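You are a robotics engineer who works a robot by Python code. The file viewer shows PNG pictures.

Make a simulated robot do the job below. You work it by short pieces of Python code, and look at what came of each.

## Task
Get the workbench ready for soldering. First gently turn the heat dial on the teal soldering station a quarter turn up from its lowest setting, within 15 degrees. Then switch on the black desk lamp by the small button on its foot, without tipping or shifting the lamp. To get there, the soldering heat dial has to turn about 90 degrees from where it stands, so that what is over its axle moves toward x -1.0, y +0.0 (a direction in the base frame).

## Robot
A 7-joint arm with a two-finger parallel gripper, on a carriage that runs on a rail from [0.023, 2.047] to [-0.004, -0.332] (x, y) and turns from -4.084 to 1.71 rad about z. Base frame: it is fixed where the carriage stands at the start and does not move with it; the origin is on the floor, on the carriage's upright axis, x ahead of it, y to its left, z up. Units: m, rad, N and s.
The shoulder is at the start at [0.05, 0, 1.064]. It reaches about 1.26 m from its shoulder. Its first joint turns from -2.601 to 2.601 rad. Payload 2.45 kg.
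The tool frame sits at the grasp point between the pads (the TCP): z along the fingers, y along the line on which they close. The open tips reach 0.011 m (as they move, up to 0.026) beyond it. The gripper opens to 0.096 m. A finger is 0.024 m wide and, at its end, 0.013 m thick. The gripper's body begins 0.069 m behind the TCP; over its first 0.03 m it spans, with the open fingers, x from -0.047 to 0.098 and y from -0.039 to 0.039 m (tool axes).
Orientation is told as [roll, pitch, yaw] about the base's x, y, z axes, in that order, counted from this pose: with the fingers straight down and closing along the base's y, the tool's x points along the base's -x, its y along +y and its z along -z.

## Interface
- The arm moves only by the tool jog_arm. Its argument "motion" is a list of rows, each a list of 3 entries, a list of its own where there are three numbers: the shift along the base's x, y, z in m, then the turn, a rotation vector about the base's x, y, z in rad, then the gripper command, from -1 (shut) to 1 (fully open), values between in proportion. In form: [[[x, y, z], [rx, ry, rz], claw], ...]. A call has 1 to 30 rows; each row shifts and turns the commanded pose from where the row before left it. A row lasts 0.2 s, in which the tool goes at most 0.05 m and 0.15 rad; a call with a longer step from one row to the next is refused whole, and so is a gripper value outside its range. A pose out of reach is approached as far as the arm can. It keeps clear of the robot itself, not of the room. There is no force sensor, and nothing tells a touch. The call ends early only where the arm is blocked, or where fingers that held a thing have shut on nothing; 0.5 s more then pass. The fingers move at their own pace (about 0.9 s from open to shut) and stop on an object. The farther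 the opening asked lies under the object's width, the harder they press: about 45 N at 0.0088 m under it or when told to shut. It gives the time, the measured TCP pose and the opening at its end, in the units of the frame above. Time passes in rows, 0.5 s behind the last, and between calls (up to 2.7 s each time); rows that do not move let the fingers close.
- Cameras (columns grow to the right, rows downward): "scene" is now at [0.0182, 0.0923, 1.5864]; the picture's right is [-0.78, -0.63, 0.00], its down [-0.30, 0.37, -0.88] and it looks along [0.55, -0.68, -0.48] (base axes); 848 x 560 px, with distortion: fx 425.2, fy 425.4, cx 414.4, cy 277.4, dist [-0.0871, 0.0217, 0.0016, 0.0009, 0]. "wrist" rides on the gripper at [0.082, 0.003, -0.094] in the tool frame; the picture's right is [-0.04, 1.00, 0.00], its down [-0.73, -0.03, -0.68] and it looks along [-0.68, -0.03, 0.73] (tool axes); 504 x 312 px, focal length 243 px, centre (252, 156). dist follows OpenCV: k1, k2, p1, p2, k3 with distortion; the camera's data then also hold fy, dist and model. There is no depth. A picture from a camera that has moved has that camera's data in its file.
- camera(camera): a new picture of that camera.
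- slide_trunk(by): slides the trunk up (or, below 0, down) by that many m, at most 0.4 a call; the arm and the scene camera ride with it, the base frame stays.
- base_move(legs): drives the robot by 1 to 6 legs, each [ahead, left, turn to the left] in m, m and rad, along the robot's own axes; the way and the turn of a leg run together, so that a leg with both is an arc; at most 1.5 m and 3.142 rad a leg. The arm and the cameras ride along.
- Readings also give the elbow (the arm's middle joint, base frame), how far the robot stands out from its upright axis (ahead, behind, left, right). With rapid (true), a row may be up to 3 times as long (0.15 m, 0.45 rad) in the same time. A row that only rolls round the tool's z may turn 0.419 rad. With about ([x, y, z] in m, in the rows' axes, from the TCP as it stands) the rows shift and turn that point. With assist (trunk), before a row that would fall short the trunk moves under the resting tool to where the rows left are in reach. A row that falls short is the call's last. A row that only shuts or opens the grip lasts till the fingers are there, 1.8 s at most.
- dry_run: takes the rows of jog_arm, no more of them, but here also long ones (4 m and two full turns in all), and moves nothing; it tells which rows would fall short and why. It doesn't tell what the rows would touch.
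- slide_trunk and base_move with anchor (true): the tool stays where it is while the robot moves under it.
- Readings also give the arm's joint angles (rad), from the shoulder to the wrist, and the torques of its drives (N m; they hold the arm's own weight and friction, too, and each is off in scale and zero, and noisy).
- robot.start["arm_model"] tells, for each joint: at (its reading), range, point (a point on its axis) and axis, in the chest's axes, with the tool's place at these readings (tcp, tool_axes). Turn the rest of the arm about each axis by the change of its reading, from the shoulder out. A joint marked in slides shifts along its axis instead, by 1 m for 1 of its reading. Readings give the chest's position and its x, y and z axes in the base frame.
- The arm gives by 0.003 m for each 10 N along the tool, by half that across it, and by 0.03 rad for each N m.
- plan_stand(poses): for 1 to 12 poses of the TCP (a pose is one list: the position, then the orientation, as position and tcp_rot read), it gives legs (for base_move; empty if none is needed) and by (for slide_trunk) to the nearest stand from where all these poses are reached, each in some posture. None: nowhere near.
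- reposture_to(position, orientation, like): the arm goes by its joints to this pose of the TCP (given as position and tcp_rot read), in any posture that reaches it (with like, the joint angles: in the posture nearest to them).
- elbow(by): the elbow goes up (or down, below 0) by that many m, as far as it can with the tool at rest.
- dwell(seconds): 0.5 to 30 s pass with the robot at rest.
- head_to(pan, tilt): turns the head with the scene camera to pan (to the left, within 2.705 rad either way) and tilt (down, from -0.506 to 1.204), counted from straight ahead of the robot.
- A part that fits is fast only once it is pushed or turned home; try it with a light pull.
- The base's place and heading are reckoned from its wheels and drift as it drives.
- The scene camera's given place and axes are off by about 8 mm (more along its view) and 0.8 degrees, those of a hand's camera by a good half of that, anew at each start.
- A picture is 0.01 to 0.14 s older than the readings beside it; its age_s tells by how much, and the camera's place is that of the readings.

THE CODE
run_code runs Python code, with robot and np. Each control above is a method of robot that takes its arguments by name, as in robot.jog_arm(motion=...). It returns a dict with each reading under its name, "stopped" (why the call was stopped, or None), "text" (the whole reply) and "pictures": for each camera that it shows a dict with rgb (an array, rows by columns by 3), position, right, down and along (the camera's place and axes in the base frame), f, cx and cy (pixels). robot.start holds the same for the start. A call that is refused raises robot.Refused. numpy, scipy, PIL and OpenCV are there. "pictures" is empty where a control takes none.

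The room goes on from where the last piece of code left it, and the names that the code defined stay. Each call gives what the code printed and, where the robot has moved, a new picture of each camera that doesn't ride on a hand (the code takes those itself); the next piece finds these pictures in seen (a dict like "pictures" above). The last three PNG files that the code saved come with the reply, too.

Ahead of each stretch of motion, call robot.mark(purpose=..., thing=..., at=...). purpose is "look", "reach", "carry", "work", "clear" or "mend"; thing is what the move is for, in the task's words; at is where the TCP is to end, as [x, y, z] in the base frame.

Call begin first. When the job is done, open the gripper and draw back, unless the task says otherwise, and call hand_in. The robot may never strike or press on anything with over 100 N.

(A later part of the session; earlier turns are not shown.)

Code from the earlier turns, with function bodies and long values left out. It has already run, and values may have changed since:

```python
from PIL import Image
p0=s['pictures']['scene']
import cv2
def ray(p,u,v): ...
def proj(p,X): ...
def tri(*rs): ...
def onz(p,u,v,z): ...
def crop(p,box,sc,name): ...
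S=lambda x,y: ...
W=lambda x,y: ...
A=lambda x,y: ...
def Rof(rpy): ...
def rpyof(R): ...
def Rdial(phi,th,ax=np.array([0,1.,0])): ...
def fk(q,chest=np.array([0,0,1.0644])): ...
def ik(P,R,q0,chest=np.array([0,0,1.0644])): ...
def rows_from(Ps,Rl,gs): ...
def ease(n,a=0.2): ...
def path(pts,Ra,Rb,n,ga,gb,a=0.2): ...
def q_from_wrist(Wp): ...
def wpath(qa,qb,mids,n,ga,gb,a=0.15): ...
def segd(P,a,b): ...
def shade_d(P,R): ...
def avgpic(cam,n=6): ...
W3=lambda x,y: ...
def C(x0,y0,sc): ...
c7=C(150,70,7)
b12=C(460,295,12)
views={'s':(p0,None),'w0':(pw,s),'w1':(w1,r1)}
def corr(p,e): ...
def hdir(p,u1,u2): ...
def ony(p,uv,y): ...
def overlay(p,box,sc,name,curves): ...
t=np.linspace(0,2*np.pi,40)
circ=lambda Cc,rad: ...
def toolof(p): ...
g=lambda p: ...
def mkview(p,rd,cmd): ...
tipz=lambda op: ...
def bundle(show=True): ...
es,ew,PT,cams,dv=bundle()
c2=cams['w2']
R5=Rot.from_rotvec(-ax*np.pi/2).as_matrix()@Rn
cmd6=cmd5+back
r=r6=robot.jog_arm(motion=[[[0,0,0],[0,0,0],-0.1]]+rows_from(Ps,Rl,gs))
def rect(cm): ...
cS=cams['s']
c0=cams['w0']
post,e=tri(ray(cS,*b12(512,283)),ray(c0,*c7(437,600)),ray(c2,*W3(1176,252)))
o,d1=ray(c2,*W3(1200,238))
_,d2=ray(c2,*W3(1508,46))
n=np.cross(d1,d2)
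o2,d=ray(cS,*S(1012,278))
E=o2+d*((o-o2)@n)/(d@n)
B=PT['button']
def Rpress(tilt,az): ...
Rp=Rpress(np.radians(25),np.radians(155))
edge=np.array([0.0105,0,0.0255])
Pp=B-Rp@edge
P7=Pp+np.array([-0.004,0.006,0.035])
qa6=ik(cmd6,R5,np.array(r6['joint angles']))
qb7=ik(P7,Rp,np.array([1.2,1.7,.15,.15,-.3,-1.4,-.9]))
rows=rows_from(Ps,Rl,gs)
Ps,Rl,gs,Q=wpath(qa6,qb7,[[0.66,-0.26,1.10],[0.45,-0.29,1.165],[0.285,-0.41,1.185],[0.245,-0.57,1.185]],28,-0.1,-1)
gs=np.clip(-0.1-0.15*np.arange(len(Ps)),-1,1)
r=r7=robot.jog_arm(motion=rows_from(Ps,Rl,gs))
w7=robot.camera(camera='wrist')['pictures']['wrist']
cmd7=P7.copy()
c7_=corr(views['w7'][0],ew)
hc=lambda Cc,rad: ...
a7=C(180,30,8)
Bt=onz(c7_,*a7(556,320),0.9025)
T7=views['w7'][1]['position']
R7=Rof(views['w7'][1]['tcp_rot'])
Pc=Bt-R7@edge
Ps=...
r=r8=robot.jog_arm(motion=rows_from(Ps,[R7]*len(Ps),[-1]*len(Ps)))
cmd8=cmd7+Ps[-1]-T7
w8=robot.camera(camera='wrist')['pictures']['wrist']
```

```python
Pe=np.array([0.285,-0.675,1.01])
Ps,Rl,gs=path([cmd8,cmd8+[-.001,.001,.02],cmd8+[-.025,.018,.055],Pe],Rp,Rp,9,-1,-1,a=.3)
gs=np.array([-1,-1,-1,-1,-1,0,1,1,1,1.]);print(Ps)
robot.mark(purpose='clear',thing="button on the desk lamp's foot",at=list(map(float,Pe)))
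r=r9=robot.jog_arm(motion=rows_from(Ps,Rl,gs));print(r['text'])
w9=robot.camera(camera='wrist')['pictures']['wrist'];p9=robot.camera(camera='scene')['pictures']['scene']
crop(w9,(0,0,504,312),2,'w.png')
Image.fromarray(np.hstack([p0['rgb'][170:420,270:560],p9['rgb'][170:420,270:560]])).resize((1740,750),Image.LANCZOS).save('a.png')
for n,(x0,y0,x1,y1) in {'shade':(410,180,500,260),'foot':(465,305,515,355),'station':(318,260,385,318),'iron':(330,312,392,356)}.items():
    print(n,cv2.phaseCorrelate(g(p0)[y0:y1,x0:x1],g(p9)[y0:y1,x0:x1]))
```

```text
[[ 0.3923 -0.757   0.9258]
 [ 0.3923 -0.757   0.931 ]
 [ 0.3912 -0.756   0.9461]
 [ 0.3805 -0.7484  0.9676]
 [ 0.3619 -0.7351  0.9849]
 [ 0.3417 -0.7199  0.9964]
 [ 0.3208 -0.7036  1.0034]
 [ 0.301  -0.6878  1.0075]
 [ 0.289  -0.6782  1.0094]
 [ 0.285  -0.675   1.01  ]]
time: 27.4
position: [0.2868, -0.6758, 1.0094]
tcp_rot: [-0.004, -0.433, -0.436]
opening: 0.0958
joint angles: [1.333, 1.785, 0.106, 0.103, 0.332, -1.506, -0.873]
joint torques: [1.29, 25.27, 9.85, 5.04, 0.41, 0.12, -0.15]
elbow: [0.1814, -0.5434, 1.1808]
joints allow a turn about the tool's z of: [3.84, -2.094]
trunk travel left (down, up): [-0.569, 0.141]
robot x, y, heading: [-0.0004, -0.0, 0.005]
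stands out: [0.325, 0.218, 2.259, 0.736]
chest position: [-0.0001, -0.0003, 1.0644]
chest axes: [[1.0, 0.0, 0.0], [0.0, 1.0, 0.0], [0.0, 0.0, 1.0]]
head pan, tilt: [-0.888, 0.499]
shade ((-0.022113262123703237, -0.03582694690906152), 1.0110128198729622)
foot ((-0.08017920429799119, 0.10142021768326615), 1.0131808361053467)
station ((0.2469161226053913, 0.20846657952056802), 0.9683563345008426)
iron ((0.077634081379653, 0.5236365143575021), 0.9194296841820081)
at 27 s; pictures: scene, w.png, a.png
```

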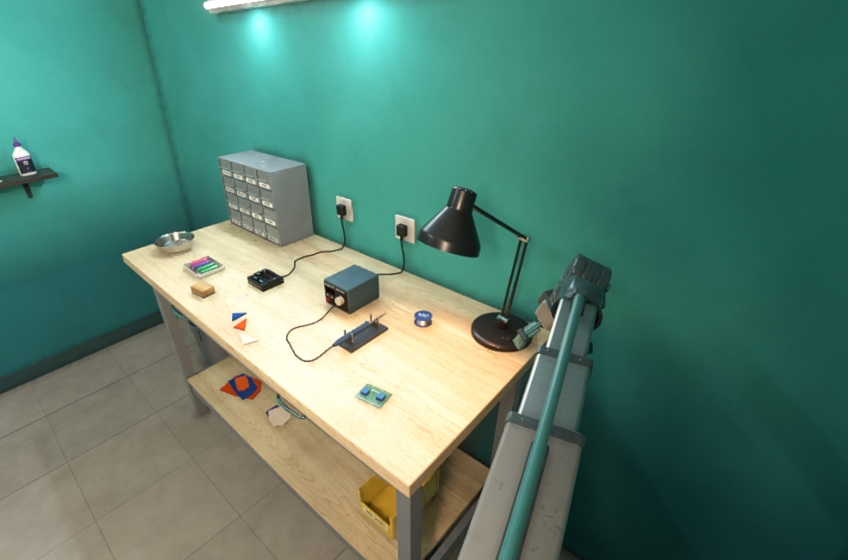

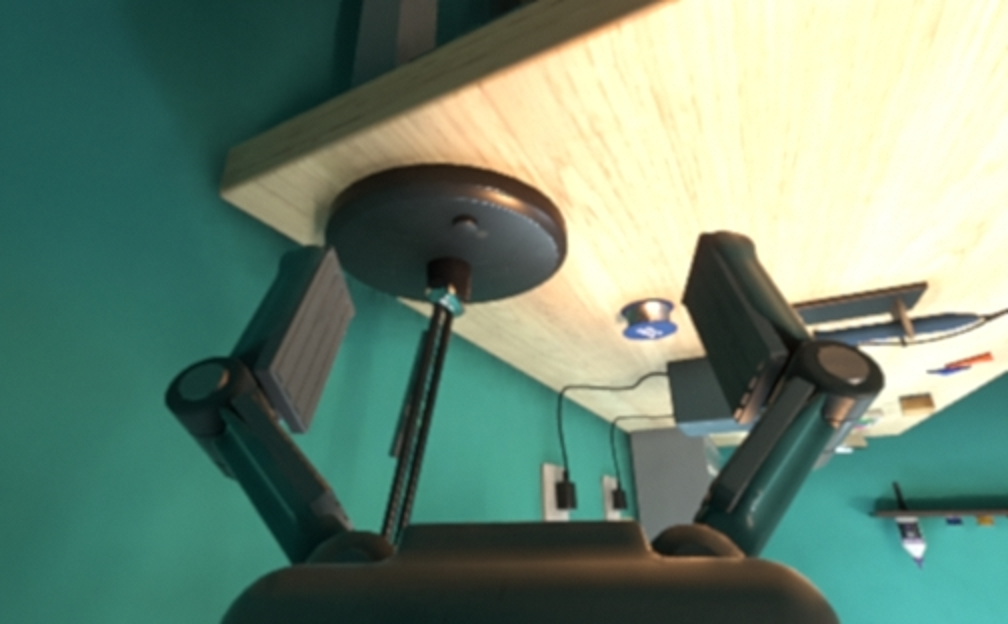

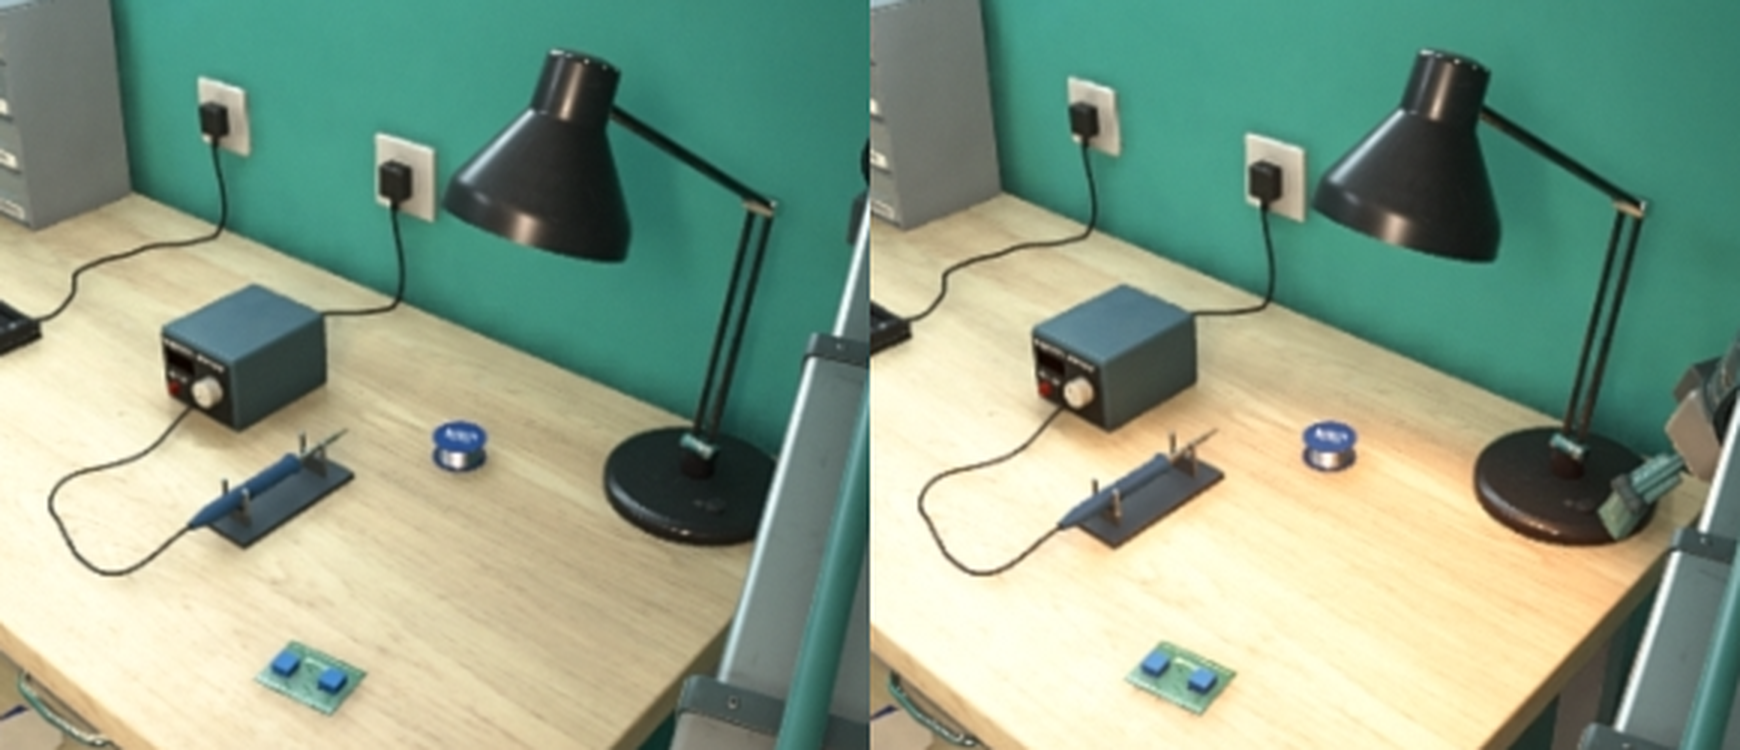

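Request:
hand_in()

```text
Handed in.
```

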